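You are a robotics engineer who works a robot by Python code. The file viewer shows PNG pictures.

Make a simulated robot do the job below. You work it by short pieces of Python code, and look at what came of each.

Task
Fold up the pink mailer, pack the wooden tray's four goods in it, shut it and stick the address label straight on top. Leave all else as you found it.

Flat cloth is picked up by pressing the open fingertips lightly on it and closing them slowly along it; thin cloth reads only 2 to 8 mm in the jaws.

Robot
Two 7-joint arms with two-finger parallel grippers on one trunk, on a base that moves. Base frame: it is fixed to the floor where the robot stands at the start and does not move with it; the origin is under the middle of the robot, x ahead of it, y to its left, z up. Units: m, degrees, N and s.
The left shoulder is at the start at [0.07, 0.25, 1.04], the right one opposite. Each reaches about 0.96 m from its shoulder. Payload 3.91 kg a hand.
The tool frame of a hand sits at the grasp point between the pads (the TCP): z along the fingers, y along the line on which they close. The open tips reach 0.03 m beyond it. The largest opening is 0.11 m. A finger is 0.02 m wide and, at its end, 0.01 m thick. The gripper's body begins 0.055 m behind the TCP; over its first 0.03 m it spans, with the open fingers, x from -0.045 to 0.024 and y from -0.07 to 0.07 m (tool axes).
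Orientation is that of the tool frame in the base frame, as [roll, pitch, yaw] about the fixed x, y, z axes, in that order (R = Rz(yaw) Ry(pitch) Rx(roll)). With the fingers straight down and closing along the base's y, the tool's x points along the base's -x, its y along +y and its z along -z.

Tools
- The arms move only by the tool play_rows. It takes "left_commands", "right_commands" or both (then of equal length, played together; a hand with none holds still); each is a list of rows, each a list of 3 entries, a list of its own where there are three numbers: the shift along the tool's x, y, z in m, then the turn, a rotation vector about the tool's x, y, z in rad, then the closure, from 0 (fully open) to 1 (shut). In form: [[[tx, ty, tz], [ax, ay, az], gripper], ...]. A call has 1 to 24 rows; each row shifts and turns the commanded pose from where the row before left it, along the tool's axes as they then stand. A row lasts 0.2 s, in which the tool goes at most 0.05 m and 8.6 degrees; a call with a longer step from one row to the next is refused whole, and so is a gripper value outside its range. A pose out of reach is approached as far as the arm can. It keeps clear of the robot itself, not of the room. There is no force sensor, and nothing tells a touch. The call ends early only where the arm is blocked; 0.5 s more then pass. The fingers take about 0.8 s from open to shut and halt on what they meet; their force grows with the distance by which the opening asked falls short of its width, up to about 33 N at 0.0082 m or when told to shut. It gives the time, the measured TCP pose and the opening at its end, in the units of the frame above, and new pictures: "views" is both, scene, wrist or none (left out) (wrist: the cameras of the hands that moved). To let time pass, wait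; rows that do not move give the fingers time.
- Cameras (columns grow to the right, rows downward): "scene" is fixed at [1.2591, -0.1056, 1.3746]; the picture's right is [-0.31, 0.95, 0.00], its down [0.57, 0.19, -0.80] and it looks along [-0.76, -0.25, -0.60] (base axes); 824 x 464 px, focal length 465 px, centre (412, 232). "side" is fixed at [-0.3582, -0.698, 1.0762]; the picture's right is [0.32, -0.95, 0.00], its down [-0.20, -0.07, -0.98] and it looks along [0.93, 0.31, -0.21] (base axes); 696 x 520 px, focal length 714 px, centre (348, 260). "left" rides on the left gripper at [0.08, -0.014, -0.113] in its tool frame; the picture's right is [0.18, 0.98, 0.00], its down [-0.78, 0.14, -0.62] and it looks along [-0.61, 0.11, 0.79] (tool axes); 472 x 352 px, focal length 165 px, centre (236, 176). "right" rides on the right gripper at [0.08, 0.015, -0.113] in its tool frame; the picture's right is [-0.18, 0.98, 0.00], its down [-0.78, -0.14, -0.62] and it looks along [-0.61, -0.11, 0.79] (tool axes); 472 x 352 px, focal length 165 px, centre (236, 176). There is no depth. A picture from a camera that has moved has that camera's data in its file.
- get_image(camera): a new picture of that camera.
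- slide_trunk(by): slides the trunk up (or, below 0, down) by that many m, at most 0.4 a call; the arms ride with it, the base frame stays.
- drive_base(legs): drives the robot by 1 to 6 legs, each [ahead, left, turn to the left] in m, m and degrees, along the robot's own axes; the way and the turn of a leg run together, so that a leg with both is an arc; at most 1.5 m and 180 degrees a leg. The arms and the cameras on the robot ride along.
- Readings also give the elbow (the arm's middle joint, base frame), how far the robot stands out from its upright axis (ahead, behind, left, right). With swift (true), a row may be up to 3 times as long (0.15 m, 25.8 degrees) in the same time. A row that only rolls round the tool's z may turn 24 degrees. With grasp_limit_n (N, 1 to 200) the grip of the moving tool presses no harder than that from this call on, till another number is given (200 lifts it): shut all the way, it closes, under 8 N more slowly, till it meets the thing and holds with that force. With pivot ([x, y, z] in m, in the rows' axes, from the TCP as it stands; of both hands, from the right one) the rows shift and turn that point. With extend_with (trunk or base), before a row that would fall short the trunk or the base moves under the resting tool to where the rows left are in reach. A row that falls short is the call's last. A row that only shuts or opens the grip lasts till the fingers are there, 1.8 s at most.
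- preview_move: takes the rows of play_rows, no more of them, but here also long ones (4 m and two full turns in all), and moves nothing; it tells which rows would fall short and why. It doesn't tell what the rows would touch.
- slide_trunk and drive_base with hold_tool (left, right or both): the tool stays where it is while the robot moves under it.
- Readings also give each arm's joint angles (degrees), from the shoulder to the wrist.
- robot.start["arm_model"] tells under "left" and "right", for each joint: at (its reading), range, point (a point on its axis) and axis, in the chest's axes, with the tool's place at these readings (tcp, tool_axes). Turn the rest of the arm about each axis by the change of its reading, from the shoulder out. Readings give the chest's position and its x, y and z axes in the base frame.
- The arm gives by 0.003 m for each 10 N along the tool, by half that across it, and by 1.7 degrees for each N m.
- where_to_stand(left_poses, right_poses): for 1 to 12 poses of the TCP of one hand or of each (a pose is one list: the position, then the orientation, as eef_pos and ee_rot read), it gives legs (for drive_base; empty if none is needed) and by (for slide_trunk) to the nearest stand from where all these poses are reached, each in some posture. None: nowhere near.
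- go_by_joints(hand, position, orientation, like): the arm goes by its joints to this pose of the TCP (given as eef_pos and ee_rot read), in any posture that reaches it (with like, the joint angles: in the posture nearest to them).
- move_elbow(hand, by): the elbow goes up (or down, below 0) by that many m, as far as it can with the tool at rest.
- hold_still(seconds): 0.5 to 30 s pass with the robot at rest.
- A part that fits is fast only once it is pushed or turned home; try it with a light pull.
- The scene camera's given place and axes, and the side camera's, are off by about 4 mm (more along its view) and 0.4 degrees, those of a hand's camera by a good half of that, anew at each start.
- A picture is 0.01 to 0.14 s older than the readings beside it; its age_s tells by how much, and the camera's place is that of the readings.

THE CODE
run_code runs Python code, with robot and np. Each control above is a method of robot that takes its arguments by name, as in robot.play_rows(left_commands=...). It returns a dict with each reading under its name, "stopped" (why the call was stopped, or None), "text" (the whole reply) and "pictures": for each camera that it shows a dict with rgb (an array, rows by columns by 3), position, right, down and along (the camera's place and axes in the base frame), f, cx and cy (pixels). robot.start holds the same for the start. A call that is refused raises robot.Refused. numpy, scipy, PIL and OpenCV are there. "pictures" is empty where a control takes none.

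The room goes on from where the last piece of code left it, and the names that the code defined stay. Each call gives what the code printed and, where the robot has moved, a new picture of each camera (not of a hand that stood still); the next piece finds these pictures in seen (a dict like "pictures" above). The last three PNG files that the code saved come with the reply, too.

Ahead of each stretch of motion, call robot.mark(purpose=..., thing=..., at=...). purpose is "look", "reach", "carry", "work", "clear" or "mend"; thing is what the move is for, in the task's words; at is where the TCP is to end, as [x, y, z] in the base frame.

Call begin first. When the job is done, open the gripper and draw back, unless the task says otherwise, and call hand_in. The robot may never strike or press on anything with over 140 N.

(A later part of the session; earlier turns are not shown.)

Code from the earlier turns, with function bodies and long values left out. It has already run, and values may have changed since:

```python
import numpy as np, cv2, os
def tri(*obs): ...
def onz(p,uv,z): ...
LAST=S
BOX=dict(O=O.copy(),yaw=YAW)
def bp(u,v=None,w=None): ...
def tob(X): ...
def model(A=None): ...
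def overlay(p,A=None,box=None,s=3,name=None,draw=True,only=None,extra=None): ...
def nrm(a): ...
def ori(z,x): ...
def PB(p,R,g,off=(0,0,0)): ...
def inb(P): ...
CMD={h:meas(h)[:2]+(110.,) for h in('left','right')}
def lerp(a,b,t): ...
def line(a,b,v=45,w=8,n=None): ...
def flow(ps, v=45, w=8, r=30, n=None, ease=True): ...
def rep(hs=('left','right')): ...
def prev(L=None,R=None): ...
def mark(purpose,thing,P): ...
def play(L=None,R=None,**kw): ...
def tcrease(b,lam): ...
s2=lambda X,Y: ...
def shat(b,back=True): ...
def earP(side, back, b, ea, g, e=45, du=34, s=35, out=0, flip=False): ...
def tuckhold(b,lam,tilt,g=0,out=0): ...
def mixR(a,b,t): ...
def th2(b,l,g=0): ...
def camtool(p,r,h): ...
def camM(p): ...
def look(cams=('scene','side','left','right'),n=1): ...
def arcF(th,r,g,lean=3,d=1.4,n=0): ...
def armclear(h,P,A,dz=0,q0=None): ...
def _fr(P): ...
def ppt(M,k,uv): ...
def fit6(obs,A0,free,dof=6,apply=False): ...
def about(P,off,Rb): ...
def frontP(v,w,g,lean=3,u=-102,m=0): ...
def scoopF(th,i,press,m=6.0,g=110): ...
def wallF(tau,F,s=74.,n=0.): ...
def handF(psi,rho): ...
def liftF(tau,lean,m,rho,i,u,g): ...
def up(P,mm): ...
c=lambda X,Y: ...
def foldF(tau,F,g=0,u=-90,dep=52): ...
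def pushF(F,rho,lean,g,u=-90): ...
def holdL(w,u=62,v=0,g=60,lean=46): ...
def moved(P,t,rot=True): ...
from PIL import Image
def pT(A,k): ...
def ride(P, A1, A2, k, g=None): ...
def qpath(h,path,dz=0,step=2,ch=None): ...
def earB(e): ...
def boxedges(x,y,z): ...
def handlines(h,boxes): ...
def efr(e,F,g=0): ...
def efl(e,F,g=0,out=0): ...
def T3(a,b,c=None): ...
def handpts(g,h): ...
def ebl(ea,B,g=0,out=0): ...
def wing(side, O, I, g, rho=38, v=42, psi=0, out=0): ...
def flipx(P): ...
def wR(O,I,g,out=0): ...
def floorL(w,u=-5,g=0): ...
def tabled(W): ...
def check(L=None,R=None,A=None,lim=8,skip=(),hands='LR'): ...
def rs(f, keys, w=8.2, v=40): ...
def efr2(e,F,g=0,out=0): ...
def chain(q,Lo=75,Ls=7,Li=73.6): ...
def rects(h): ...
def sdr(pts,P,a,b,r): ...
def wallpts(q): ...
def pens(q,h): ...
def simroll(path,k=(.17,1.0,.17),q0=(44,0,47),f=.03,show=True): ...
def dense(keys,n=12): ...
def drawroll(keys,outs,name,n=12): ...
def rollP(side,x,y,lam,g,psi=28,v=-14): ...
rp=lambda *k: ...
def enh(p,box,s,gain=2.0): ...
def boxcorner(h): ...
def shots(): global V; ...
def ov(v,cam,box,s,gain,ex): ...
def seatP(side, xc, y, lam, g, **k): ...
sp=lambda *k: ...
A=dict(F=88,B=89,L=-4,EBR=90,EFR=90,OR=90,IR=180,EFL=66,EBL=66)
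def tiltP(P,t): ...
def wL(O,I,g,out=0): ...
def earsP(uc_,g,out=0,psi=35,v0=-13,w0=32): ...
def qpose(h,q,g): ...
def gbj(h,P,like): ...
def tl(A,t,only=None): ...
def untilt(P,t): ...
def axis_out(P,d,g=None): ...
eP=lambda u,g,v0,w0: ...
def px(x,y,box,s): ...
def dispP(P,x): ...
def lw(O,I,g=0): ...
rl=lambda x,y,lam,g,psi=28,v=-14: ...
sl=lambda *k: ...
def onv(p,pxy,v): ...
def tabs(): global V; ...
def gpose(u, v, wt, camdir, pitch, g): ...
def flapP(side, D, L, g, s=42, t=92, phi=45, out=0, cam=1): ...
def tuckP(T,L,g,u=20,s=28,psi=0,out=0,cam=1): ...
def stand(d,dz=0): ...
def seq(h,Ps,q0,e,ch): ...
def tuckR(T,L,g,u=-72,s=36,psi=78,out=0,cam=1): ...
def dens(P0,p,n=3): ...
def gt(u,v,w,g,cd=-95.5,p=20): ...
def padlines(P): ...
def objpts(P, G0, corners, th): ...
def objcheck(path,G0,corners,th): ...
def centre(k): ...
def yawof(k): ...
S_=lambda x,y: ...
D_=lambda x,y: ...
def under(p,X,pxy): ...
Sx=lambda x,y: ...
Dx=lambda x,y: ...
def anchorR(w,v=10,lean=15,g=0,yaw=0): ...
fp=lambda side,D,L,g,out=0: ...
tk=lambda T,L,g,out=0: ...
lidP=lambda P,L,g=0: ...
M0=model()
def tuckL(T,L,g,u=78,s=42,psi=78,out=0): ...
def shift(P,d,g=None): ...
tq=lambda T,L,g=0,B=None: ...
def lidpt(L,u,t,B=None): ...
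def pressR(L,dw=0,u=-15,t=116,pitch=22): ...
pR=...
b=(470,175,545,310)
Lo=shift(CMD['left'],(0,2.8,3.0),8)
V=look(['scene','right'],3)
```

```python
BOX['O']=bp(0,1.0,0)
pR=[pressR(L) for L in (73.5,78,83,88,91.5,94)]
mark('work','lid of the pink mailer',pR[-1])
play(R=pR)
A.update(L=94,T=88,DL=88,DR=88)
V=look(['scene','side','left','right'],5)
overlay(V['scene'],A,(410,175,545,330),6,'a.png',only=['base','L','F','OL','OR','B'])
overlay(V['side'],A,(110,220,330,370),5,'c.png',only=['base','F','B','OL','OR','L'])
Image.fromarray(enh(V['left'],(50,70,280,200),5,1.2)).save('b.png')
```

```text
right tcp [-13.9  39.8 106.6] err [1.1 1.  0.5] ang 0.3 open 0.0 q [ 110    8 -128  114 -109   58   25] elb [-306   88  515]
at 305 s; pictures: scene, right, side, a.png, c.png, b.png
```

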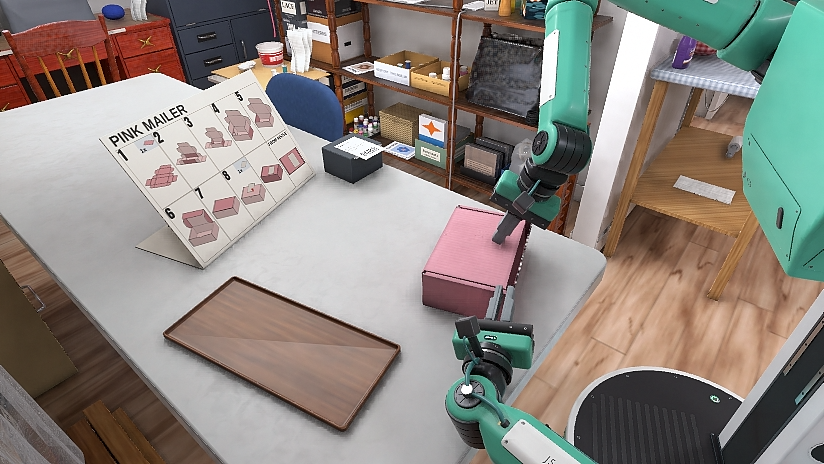

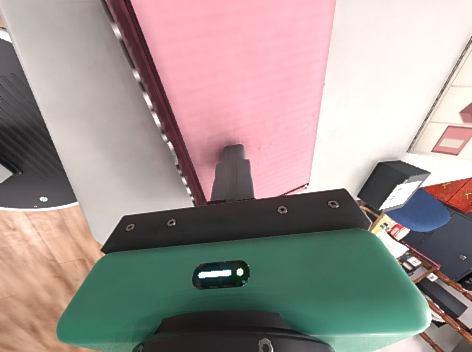

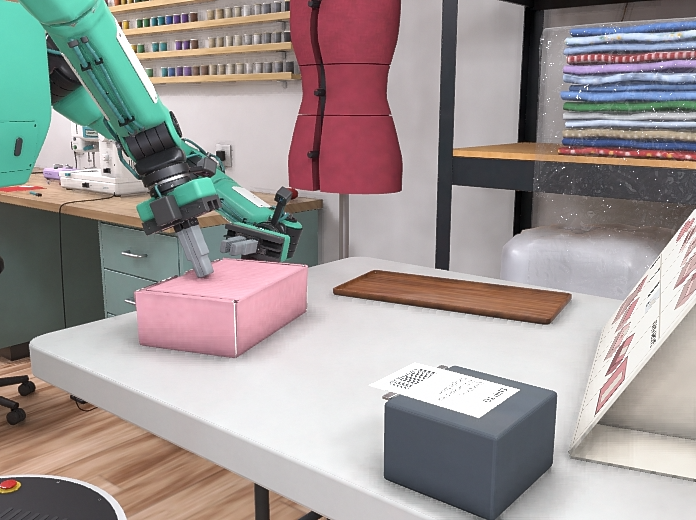

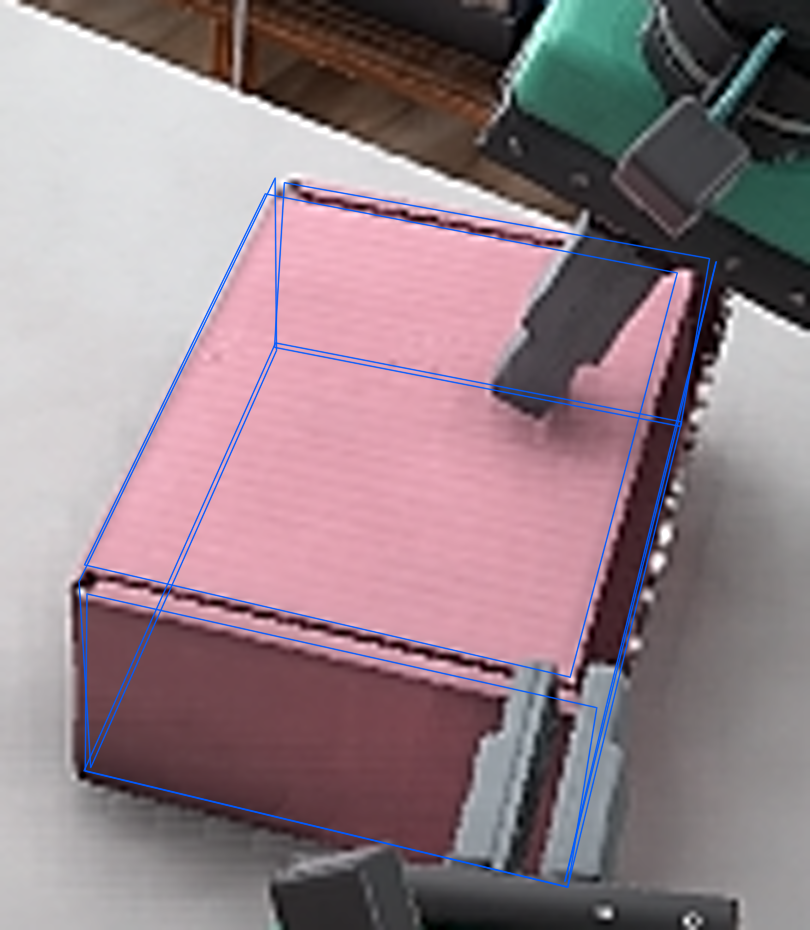

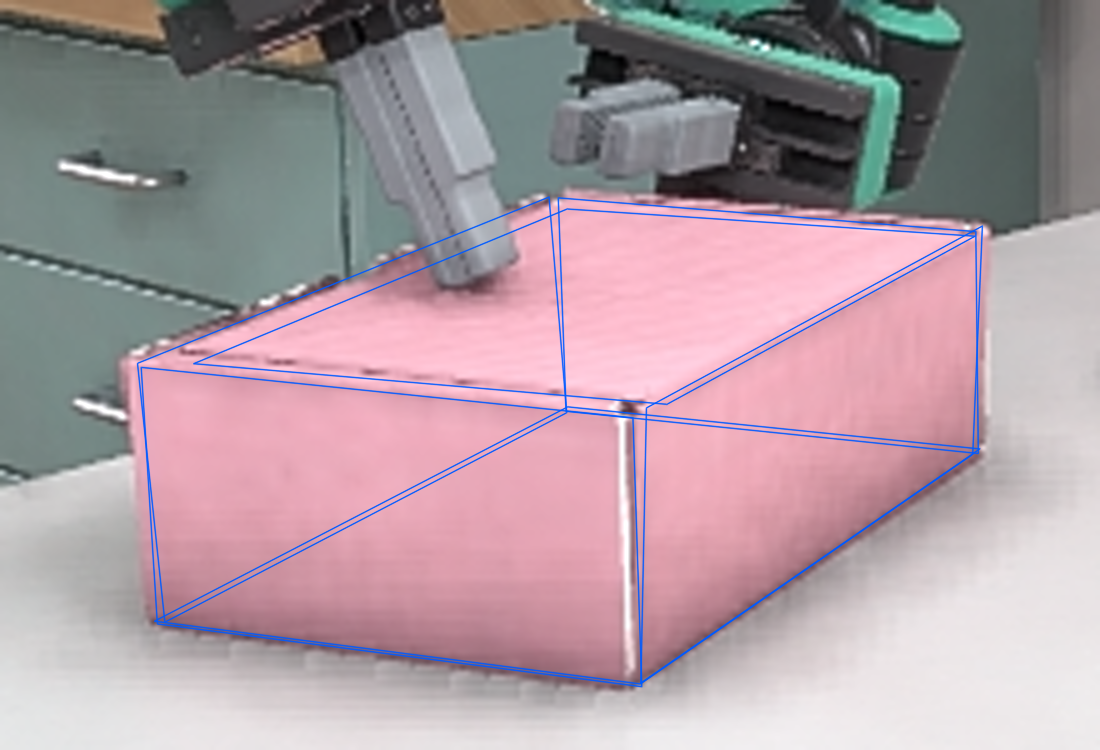

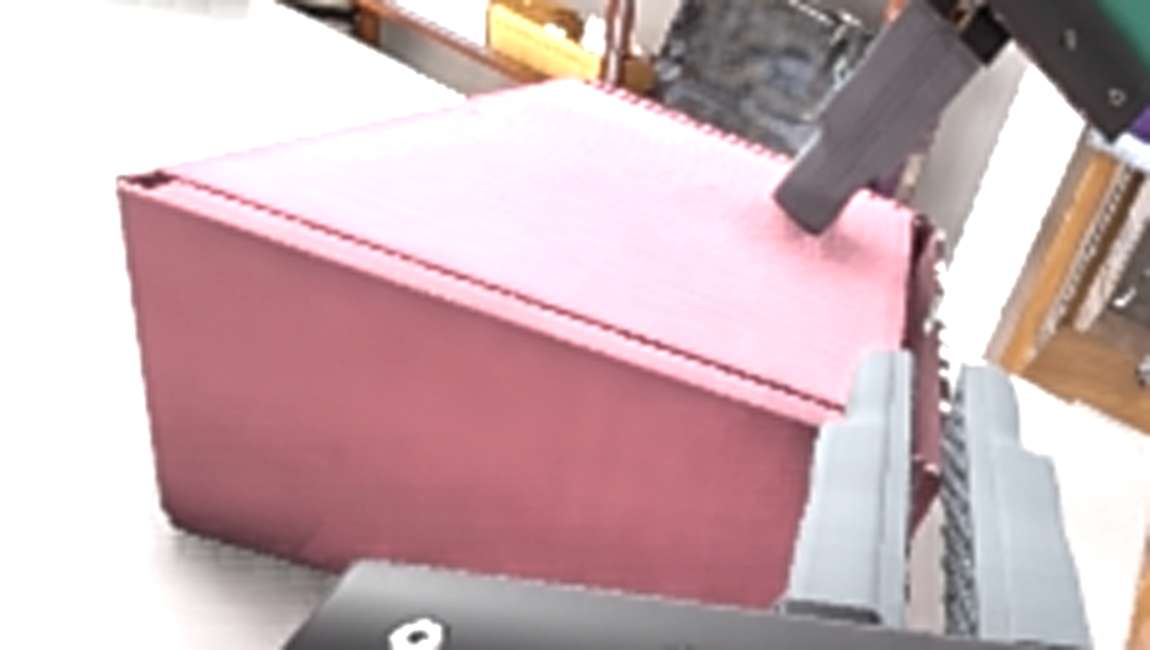

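```python
S=look(n=4)
Image.fromarray(enh(S['scene'],(0,0,824,464),2,1.2)).save('a.png')
Image.fromarray(enh(S['side'],(0,0,696,520),2,1.2)).save('b.png')
Image.fromarray(enh(S['right'],(0,0,472,352),3,1.3)).save('c.png')
print(LAST['text'])
```

```text
time: 305.4
left_eef_pos: [0.7143, -0.1368, 0.8404]
left_ee_rot: [65.6, -78.0, -66.1]
left_opening: 0.0075
left_joint angles: [27.6, 53.1, -54.1, 97.7, -20.9, 57.1, -98.2]
left_elbow: [1.0935, 0.1709, 0.9225]
right_eef_pos: [0.5433, -0.165, 0.8591]
right_ee_rot: [157.7, 0.1, -0.7]
right_opening: 0.0
right_joint angles: [110.5, 8.1, -127.9, 113.9, -109.3, 57.5, 24.6]
right_elbow: [0.2519, -0.1126, 1.2674]
right joints allow a turn about the tool's z of: [190.0, -200.0]
trunk travel left (down, up): [-0.577, 0.363]
robot x, y, heading: [0.5259, 0.3464, -88.0]
stands out: [0.552, 0.29, 0.647, 0.368]
chest position: [0.5322, 0.342, 1.1399]
chest axes: [[0.0341, -0.9994, -0.0032], [0.9994, 0.0342, -0.0013], [0.0014, -0.0032, 1.0]]
at 305 s; pictures: a.png, b.png, c.png
```

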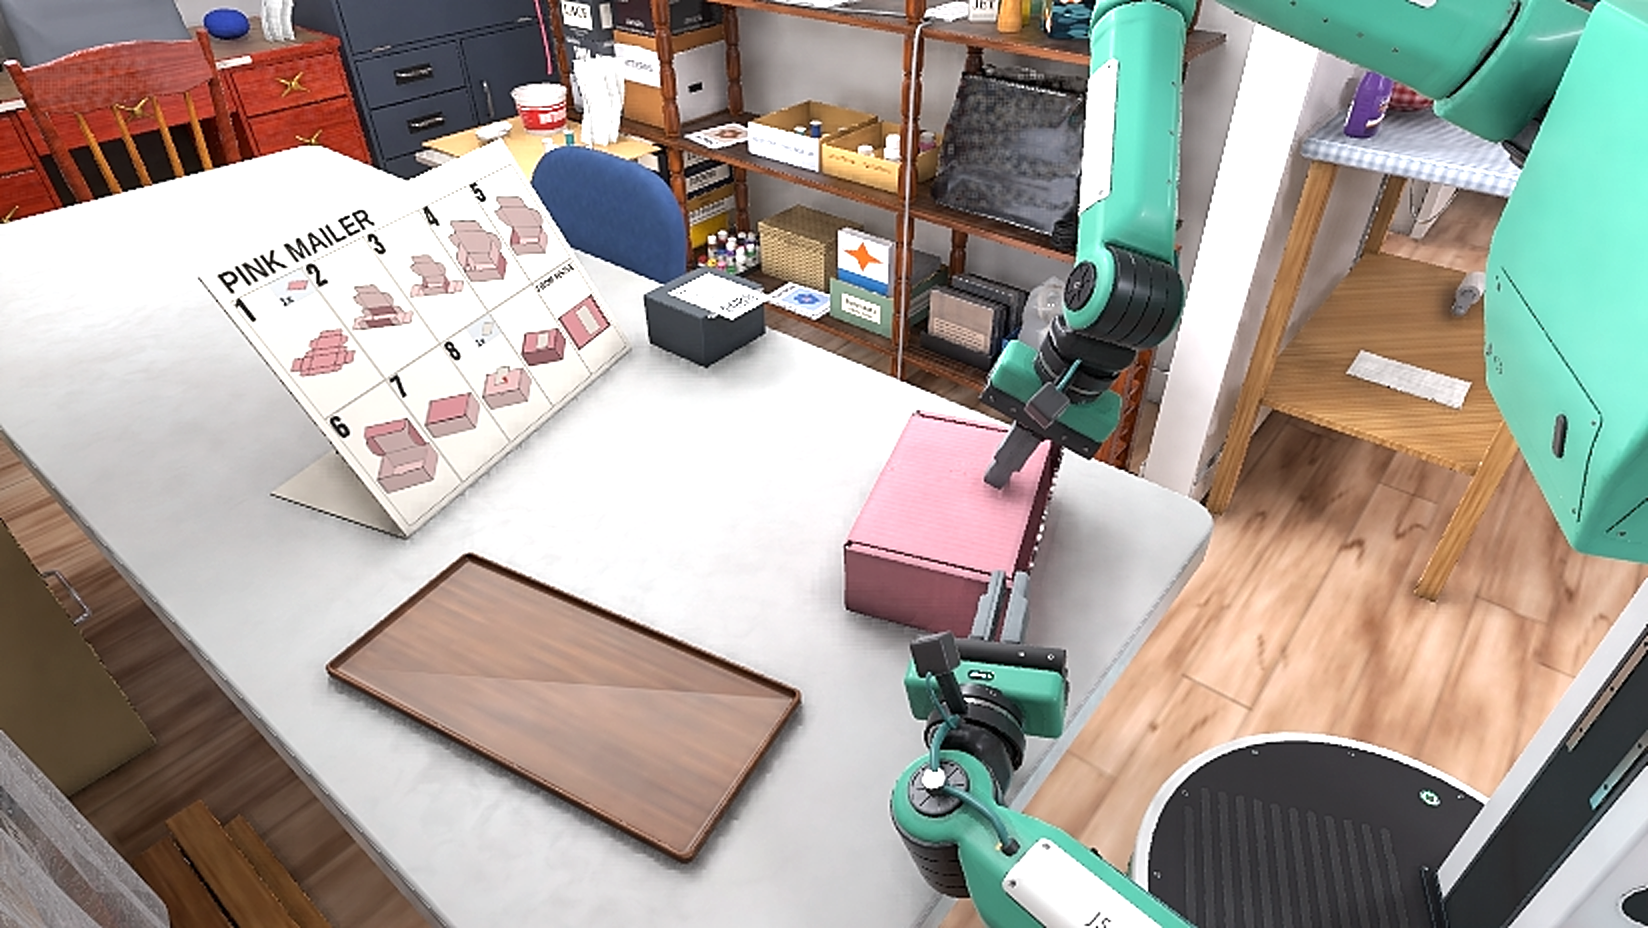

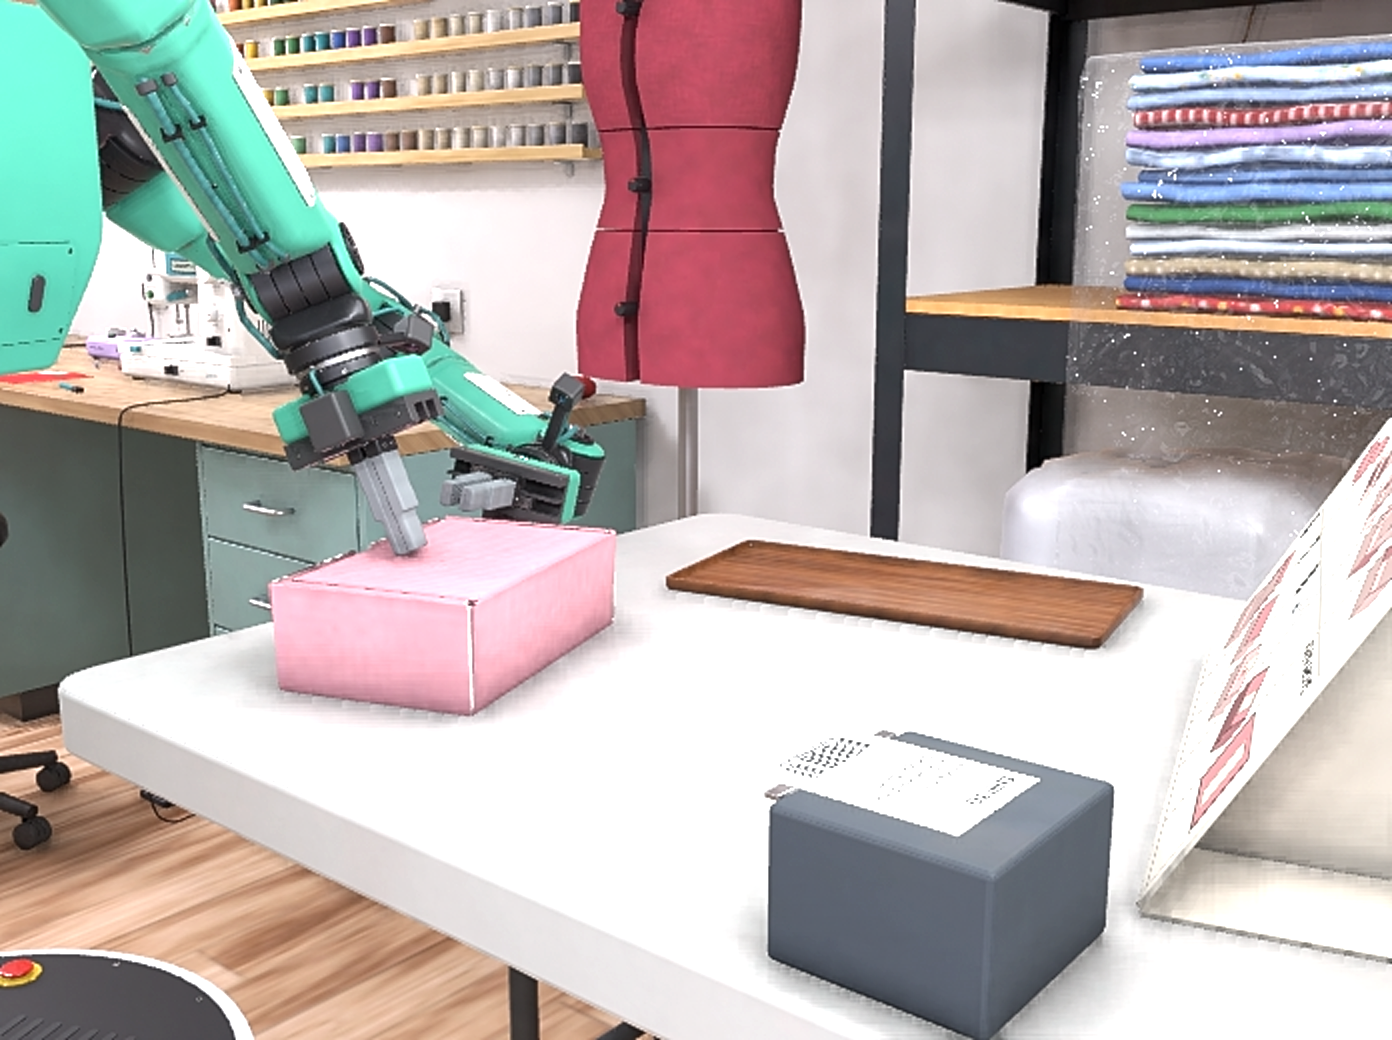

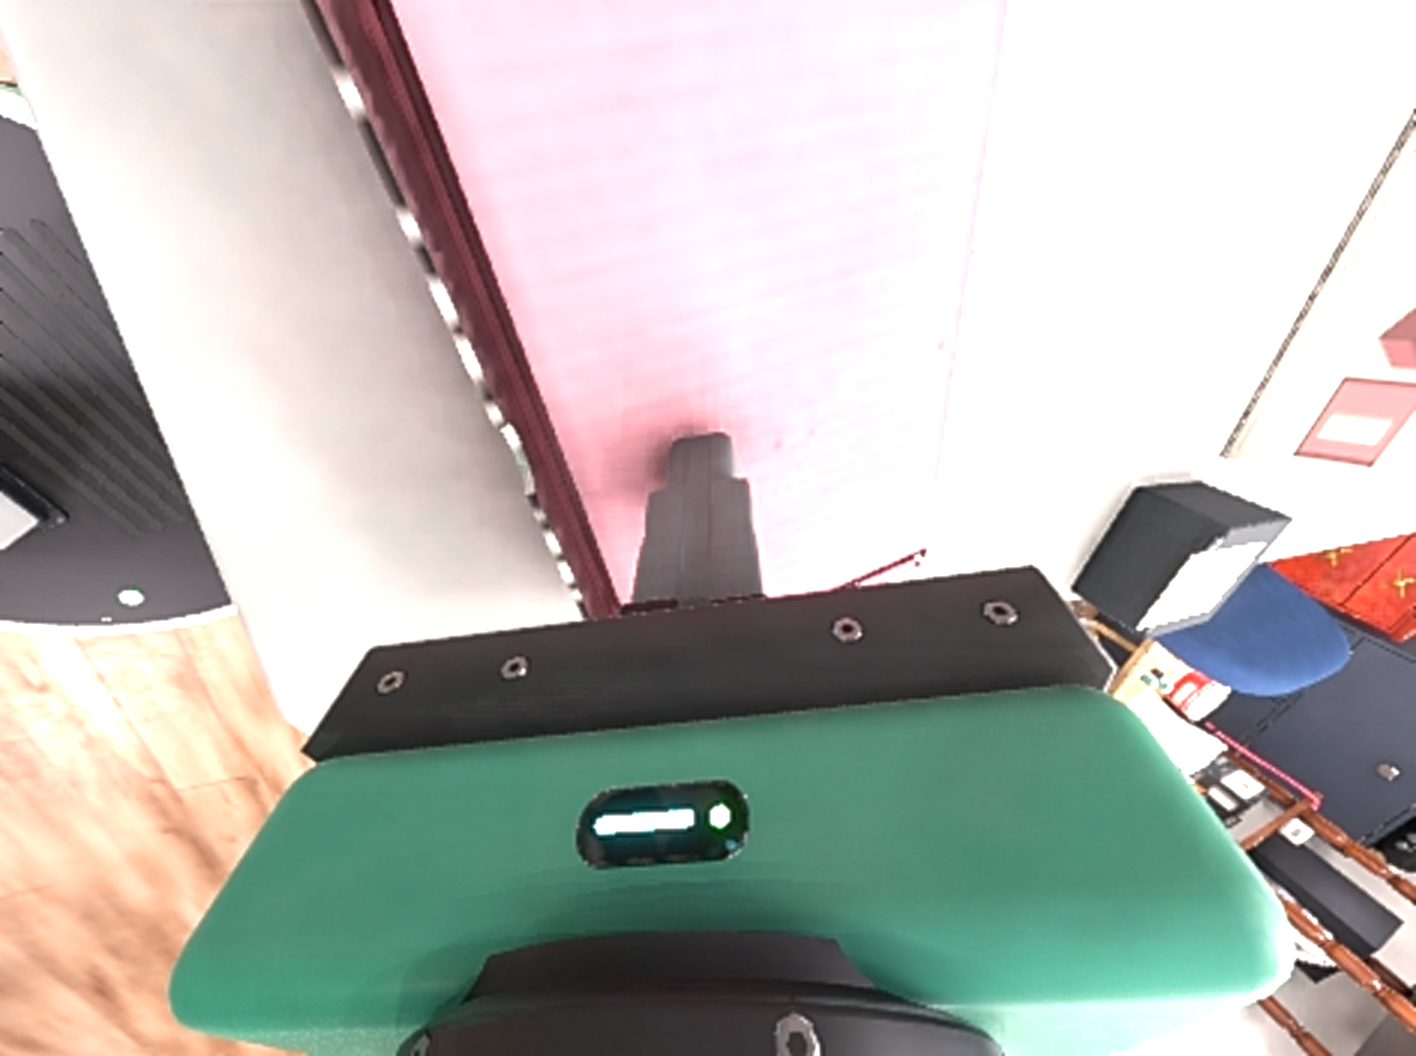

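```python
P=pressR(96,dw=-1)
print(inb(P)[0],inb(CMD['right'])[0])
mark('work','lid of the pink mailer',P)
play(R=line(CMD['right'],P,n=3))
S=look(n=4)
Image.fromarray(enh(S['scene'],(400,190,560,330),7,1.0)).save('a.png')
Image.fromarray(enh(S['side'],(120,230,330,370),6,1.0)).save('b.png')
Image.fromarray(enh(S['left'],(0,0,472,352),3,1.0)).save('c.png')
```

```text
[-15.      38.6587 101.0747] [-15.      38.7336 106.1233]
right tcp [-15.1  39.5 102. ] err [-0.1  0.8  0.9] ang 0.3 open 0.0 q [ 110    8 -128  114 -110   57   25] elb [-302   90  513]
at 306 s; pictures: scene, right, side, a.png, b.png, c.png
```

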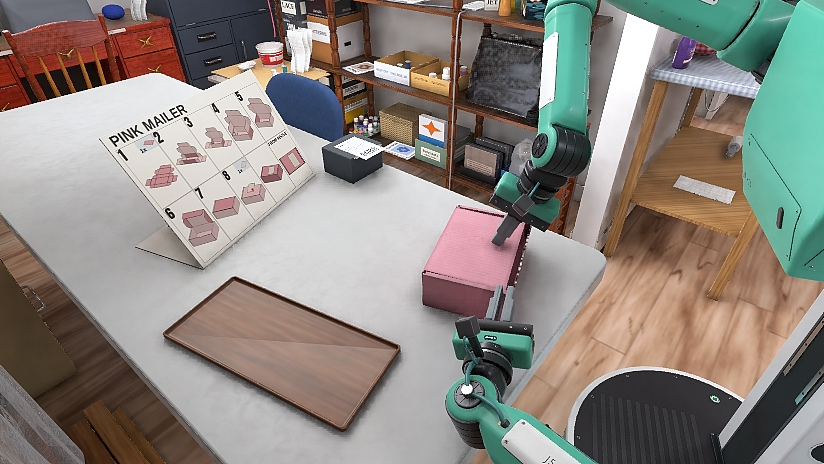

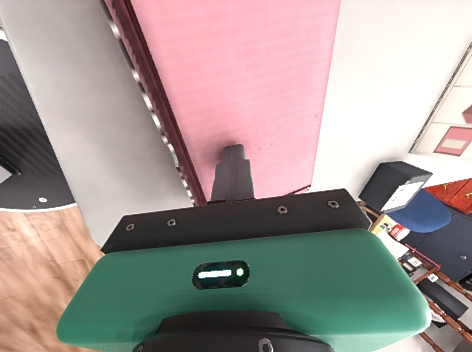

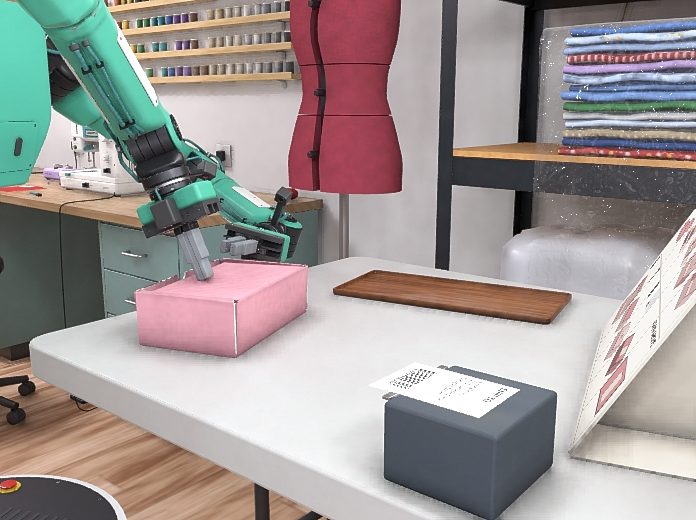

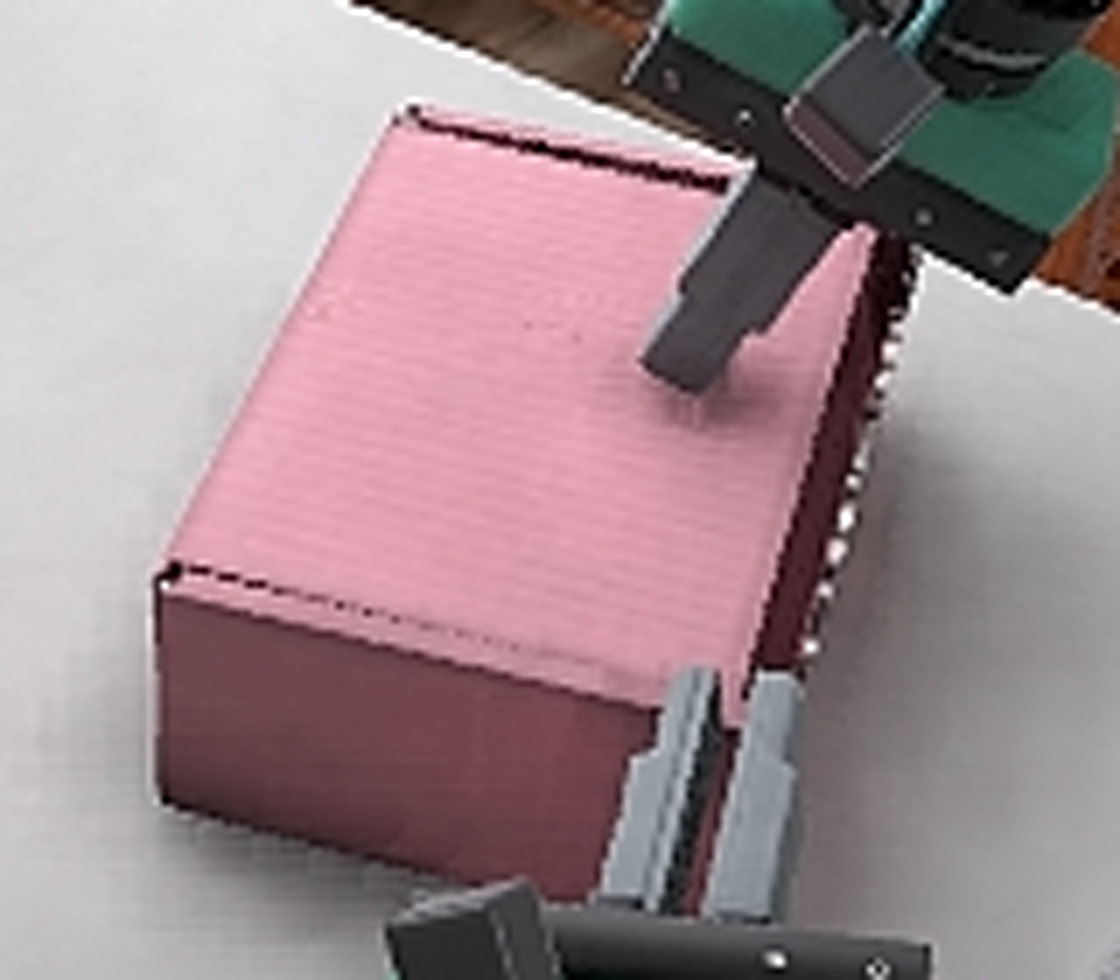

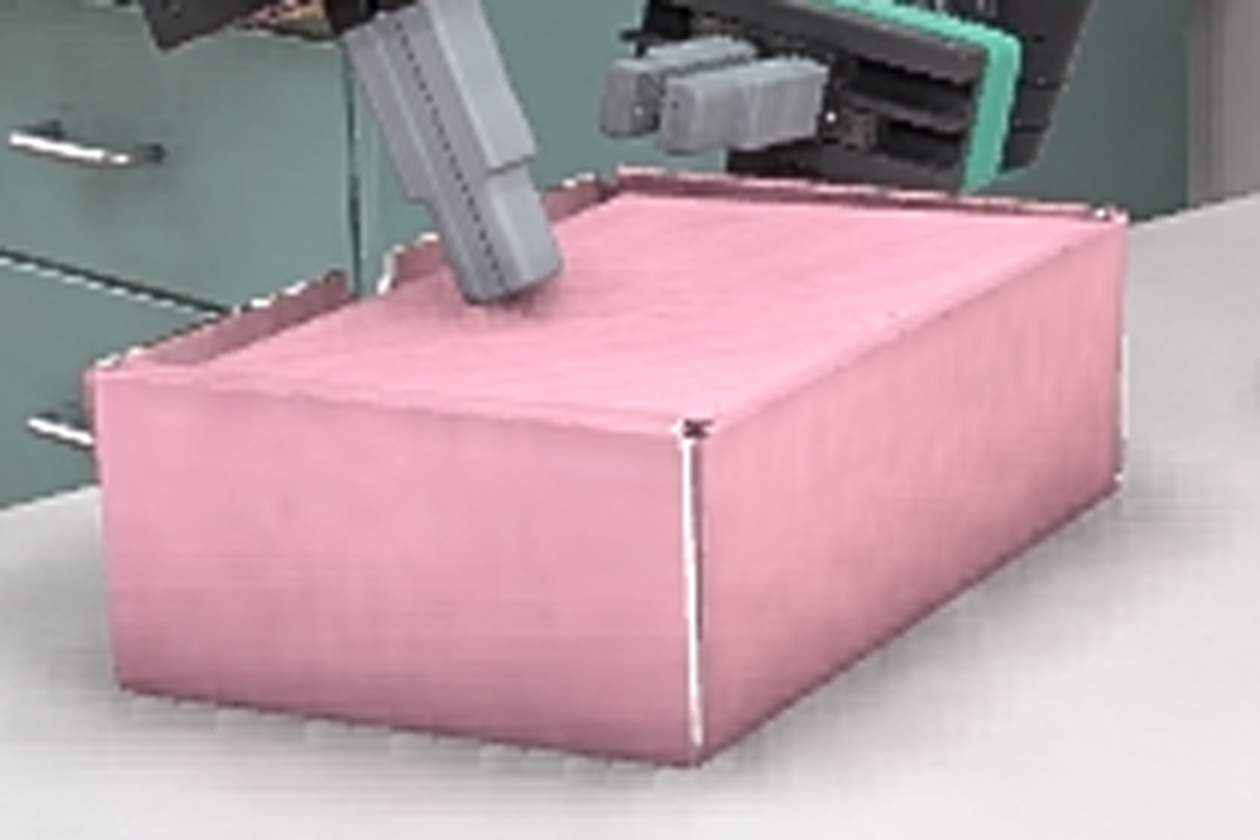

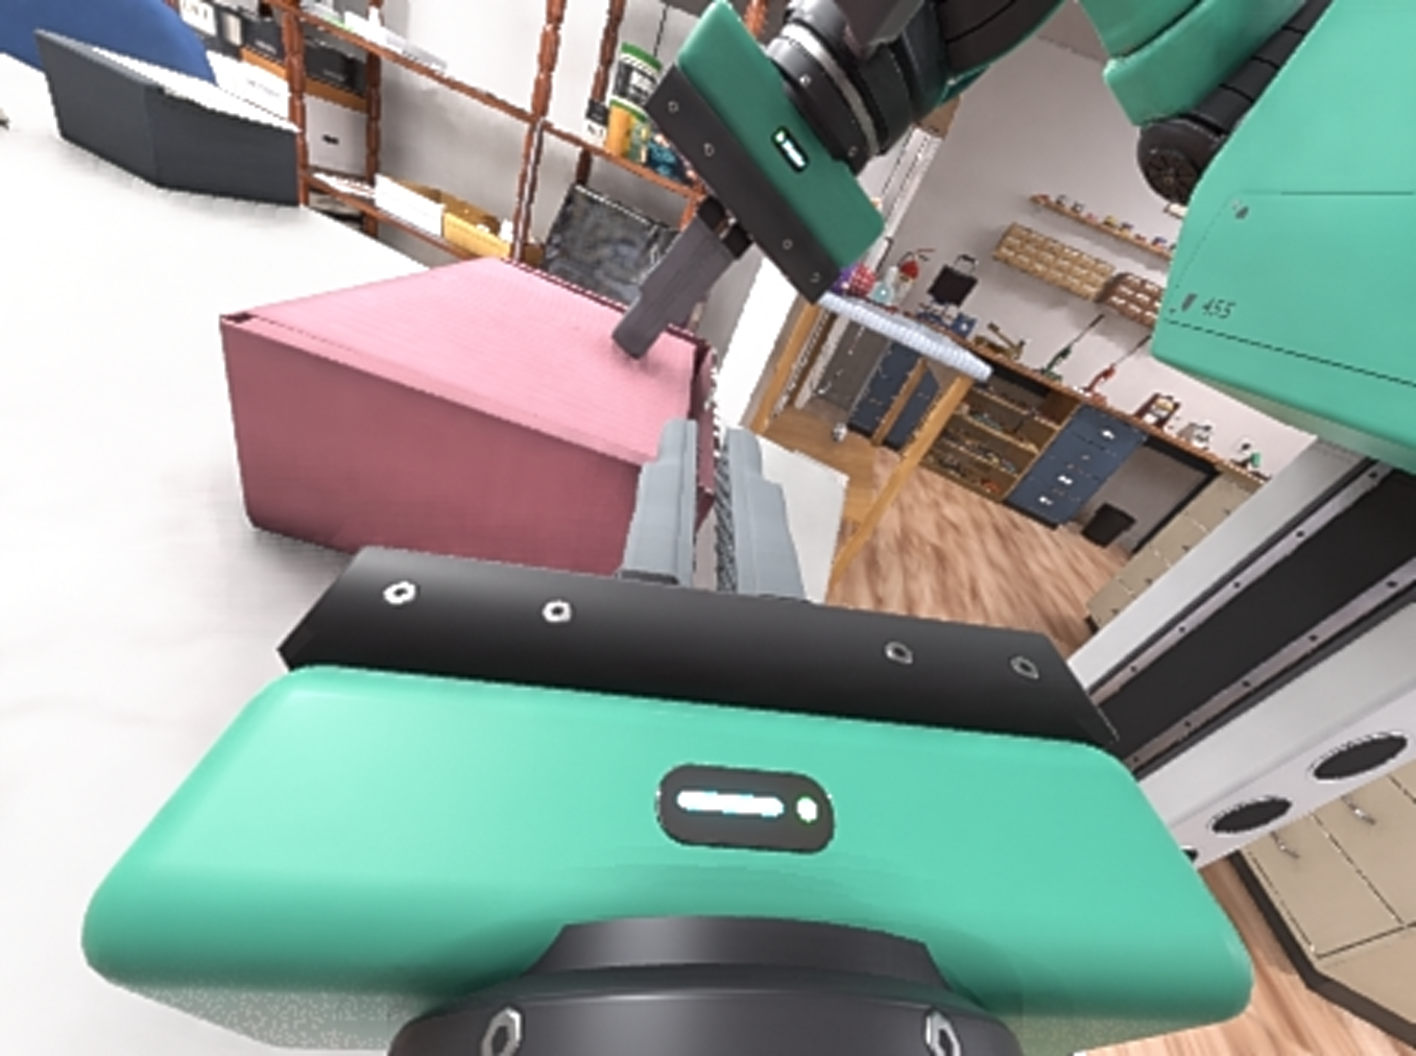

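```python
S=look(n=8)
B1=(315,125,395,190);B2=(360,350,570,450)
Image.fromarray(enh(S['scene'],B1,16,1.0)).save('a.png')
Image.fromarray(enh(S['side'],B2,7,1.0)).save('b.png')
Image.fromarray(enh(S['scene'],(215,120,325,215),12,1.0)).save('c.png')
```

```text
at 306 s; pictures: a.png, b.png, c.png
```

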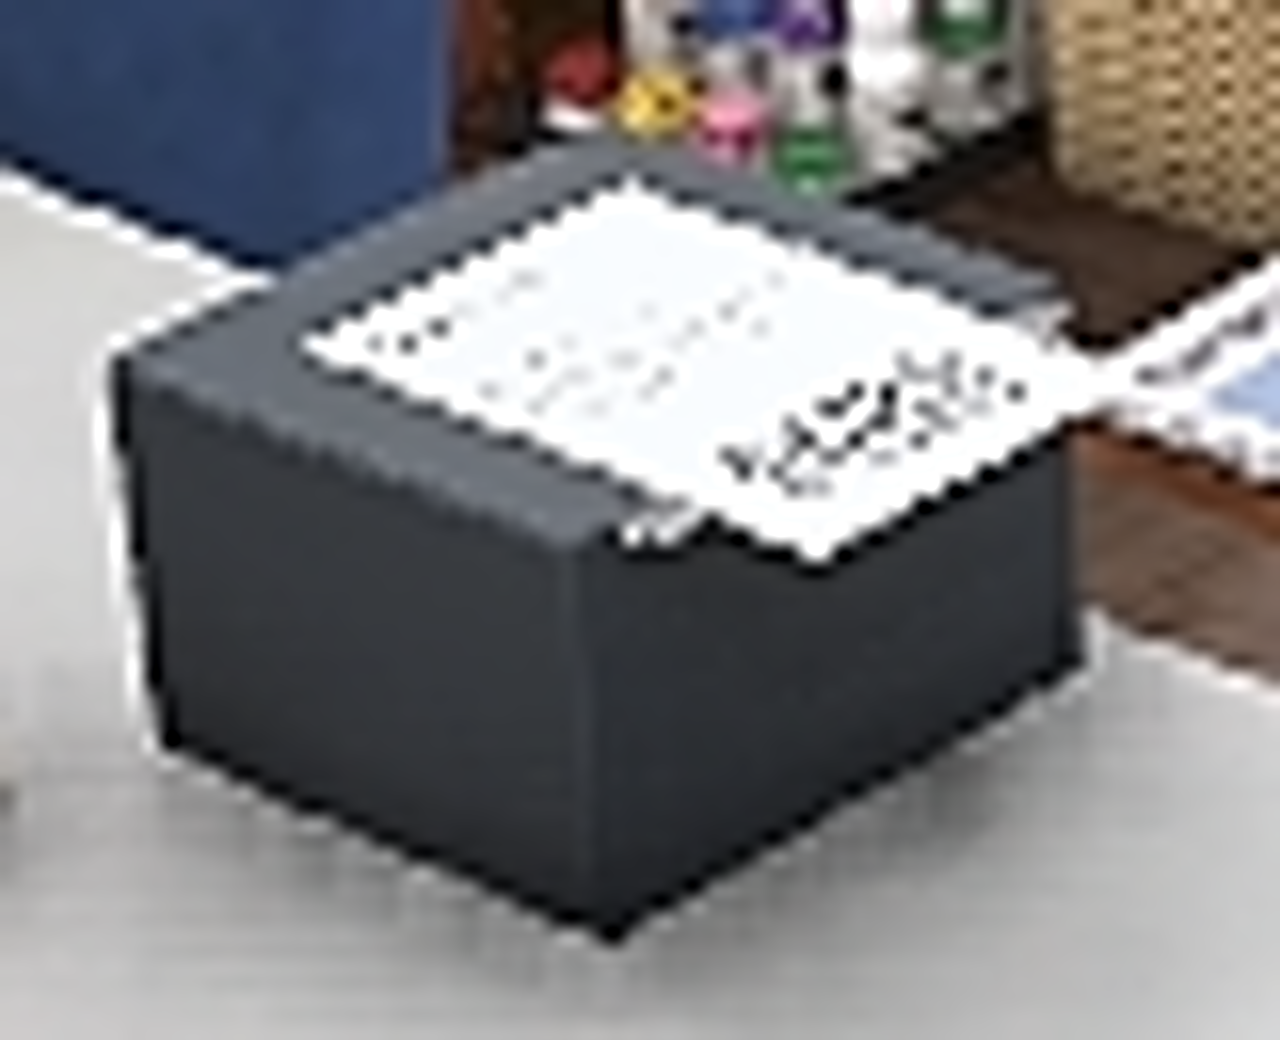

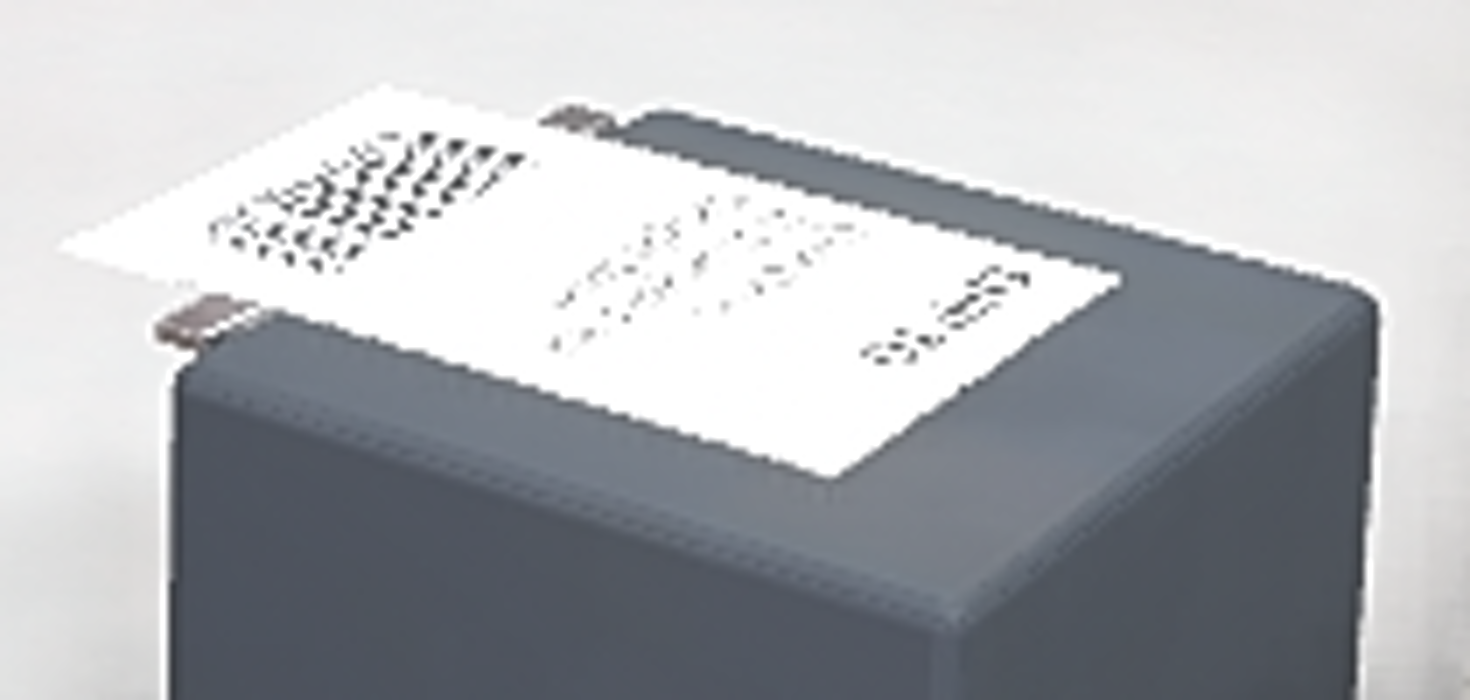

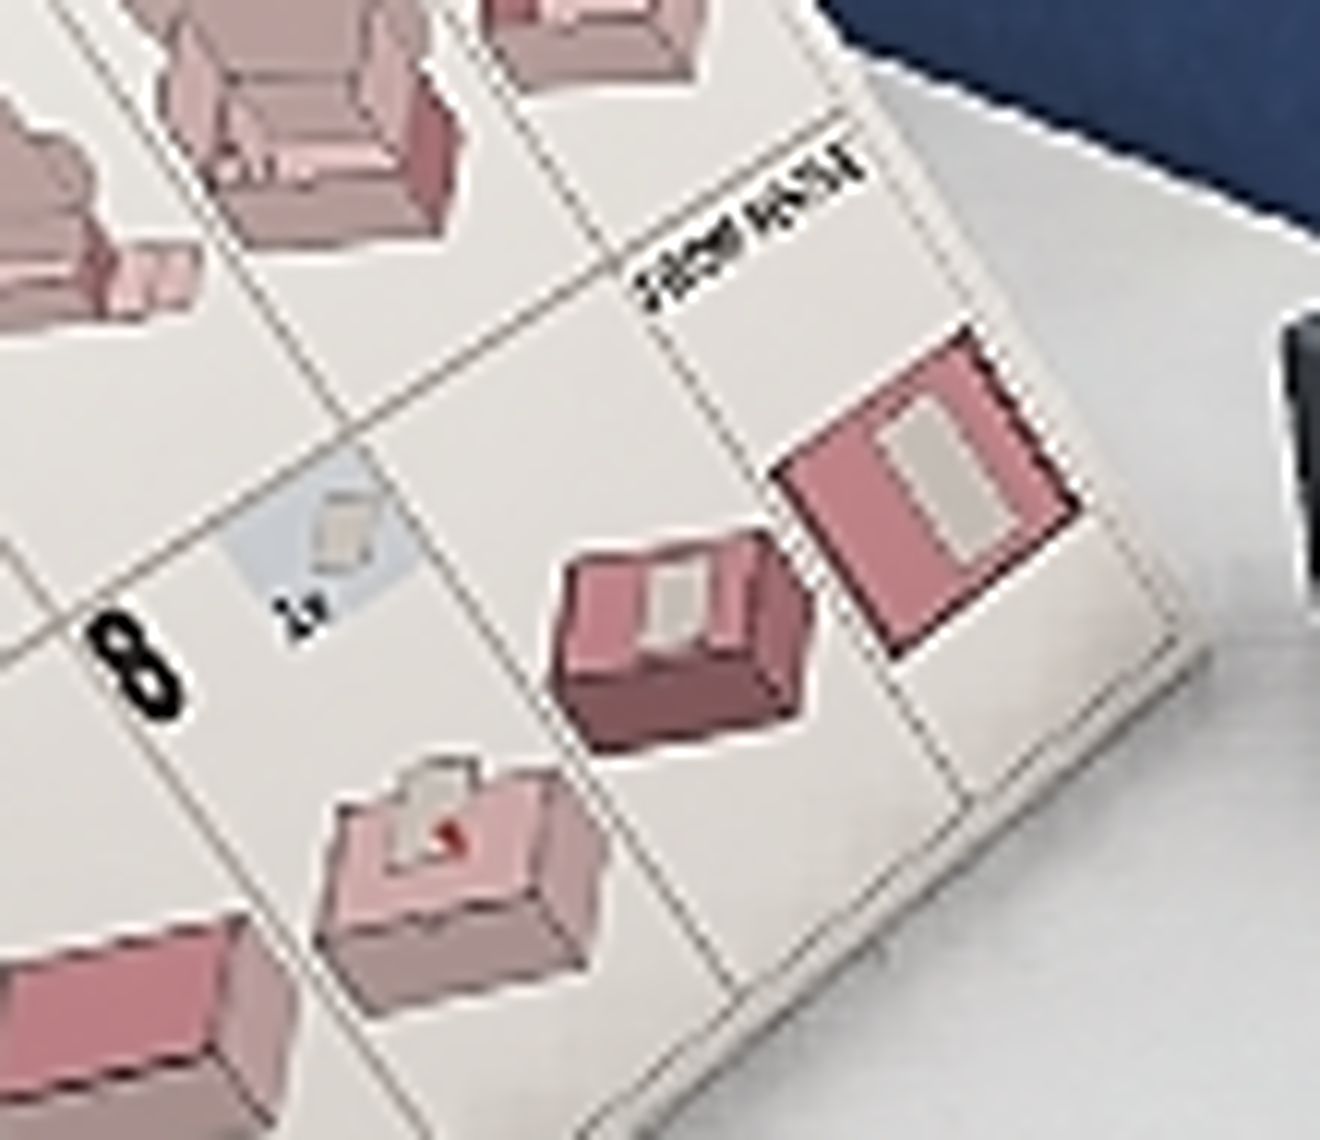

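```python
sc=[px(820,565,B1,16),px(1125,385,B1,16),px(628,178,B1,16),px(295,347,B1,16)]
sd=[px(385,85,B2,7),px(55,247,B2,7),px(832,480,B2,7),px(1127,277,B2,7)]
LC=[]
for a,b in zip(sc,sd):
    X,r=tri((S['scene'],a),(S['side'],b));LC.append(X);print(np.round(X,4),np.round(tob(X),1),r)
LC=np.array(LC)
print([round(np.linalg.norm(LC[i]-LC[(i+1)%4])*1000,1) for i in range(4)])
d=(LC[0]+LC[1]-LC[2]-LC[3])/2;print(np.degrees(np.arctan2(d[1],d[0])))
# peel bar and dispenser corners
for nm,a,b in [('bar+',px(655,545,B1,16),px(575,103,B2,7)),('bar-',px(1075,312,B1,16),px(155,325,B2,7))]:
    print(nm,[np.round(tob(onz(S['side'],b,z)),1) for z in (.8235,)],[np.round(tob(onz(S['scene'],a,z)),1) for z in (.8235,)])
# card
B3=(215,120,325,215)
src=np.float32([px(770,472,B3,12),px(968,327,B3,12),px(1083,510,B3,12),px(893,660,B3,12)])-.5
dst=np.float32([[100,100],[100+236*4,100],[100+236*4,100+156*4],[100,100+156*4]])
H=cv2.getPerspectiveTransform(src,dst)
Image.fromarray(cv2.warpPerspective(S['scene']['rgb'],H,(1144,824),flags=cv2.INTER_CUBIC)).save('a.png')
```

```text
[ 0.3076 -0.5456  0.8235] [-244.3 -344.1   71. ] [array([-0.2, -0. ]), array([-0.4,  0.1])]
[ 0.2354 -0.5199  0.8235] [-316.8 -319.4   71. ] [array([0.6, 0. ]), array([ 1.7, -0.2])]
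[ 0.1921 -0.6279  0.8255] [-358.6 -428.    73. ] [array([0.4, 0.1]), array([ 1.2, -0.4])]
[ 0.2667 -0.6548  0.8251] [-283.7 -453.8   72.6] [array([0.3, 0.1]), array([ 0.8, -0.4])]
[np.float64(76.6), np.float64(116.3), np.float64(79.3), np.float64(116.6)]
68.80782489344116
bar+ [array([-242.1, -371.8,   71. ])] [array([-242.2, -371. ,   71. ])]
bar- [array([-338.1, -337.9,   71. ])] [array([-338.8, -338.7,   71. ])]
at 306 s; pictures: a.png
```

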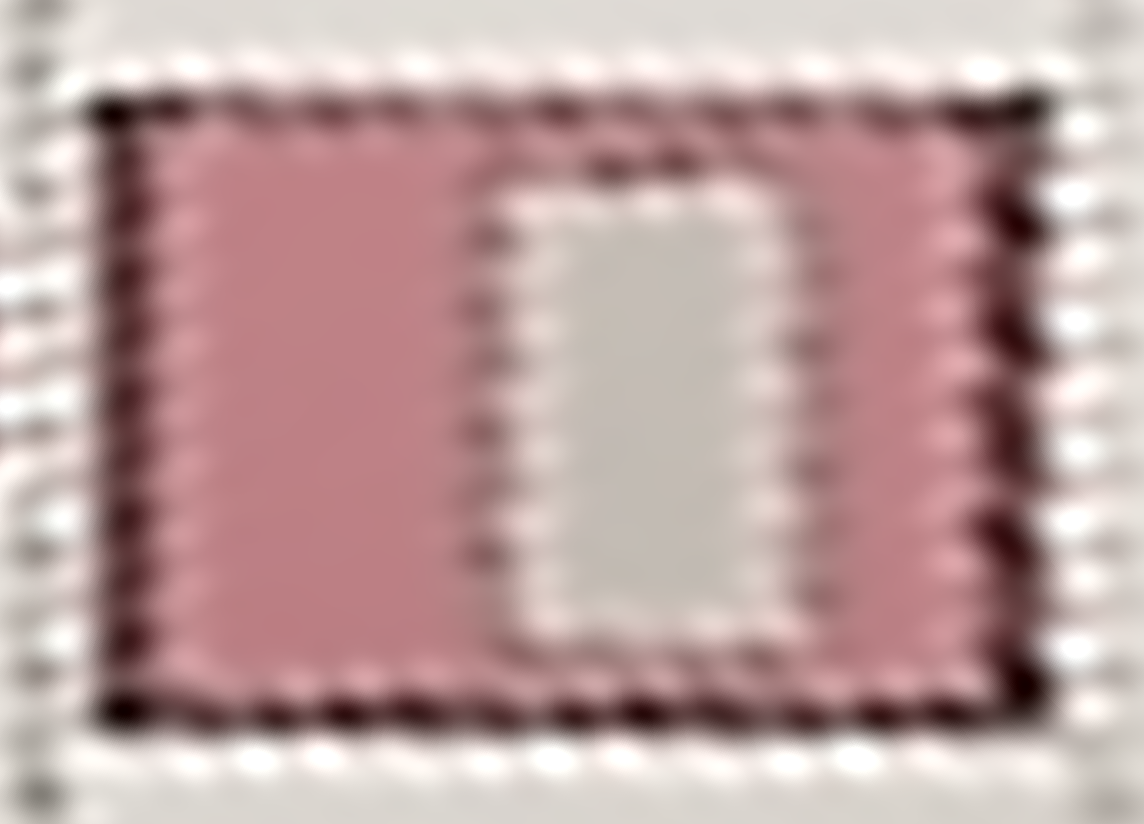

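```python
LCb=np.array([tob(x) for x in LC]);LCb[:,2]=72
ldir=nrm((LCb[0]+LCb[1]-LCb[2]-LCb[3]));lend=(LCb[0]+LCb[1])/2;print(ldir,lend)
def hpose(tip,head,pitch,g):
    # tip: place of the fingertips' mid point; head: unit vector in plan toward which the fingers point; pitch below the level
    h=nrm([head[0],head[1],0]);p=np.radians(pitch);z=h*np.cos(p)+np.array([0,0,-np.sin(p)]);x=np.cross([0,0,1],h)
    return PB(tip,ori(z,x),g,off=(0,0,30))
G=hpose(lend-ldir*17,-ldir,12,20);print(inb(G))
PRE=hpose(lend+ldir*35+[0,0,6],-ldir,14,26)
W1=shift(CMD['right'],(0,0,30))
W2=hpose((-170,-120,135),-ldir*.5+np.array([0,-.5,0]),35,20)
path=flow([CMD['right'],W1,W2,PRE,G],r=60)
print(len(path));qpath('right',path)
prev(R=path)
```

```text
[0.3484 0.9373 0.    ] [-280.5861 -331.7819   72.    ]
(array([-276.2847, -320.2111,   78.2374]), array([[ 0.9373, -0.0724, -0.3408],
       [-0.3484, -0.1949, -0.9168],
       [-0.    ,  0.9781, -0.2079]]), 20.0)
12
0 [ 110   11 -125  114 -109   60   22] err 0.0 [-318   90  513]
2 [ 111   18 -129  117 -125   65   28] err 0.0 [-368   99  513]
4 [ 111   22 -136  115 -141   68   36] err 0.0 [-396  107  513]
6 [ 111   18 -147  105 -151   66   47] err 0.0 [-370   99  512]
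8 [ 102   18 -147   90 -158   66   48] err 0.0 [-370   84  454]
10 [  94   15 -147   70 -162   61   49] err 0.1 [-353   75  397]
11 [  92   14 -147   64 -163   58   49] err 0.1 [-347   74  383]
preview: every row is in reach
at 306 s; pictures: scene, side
```

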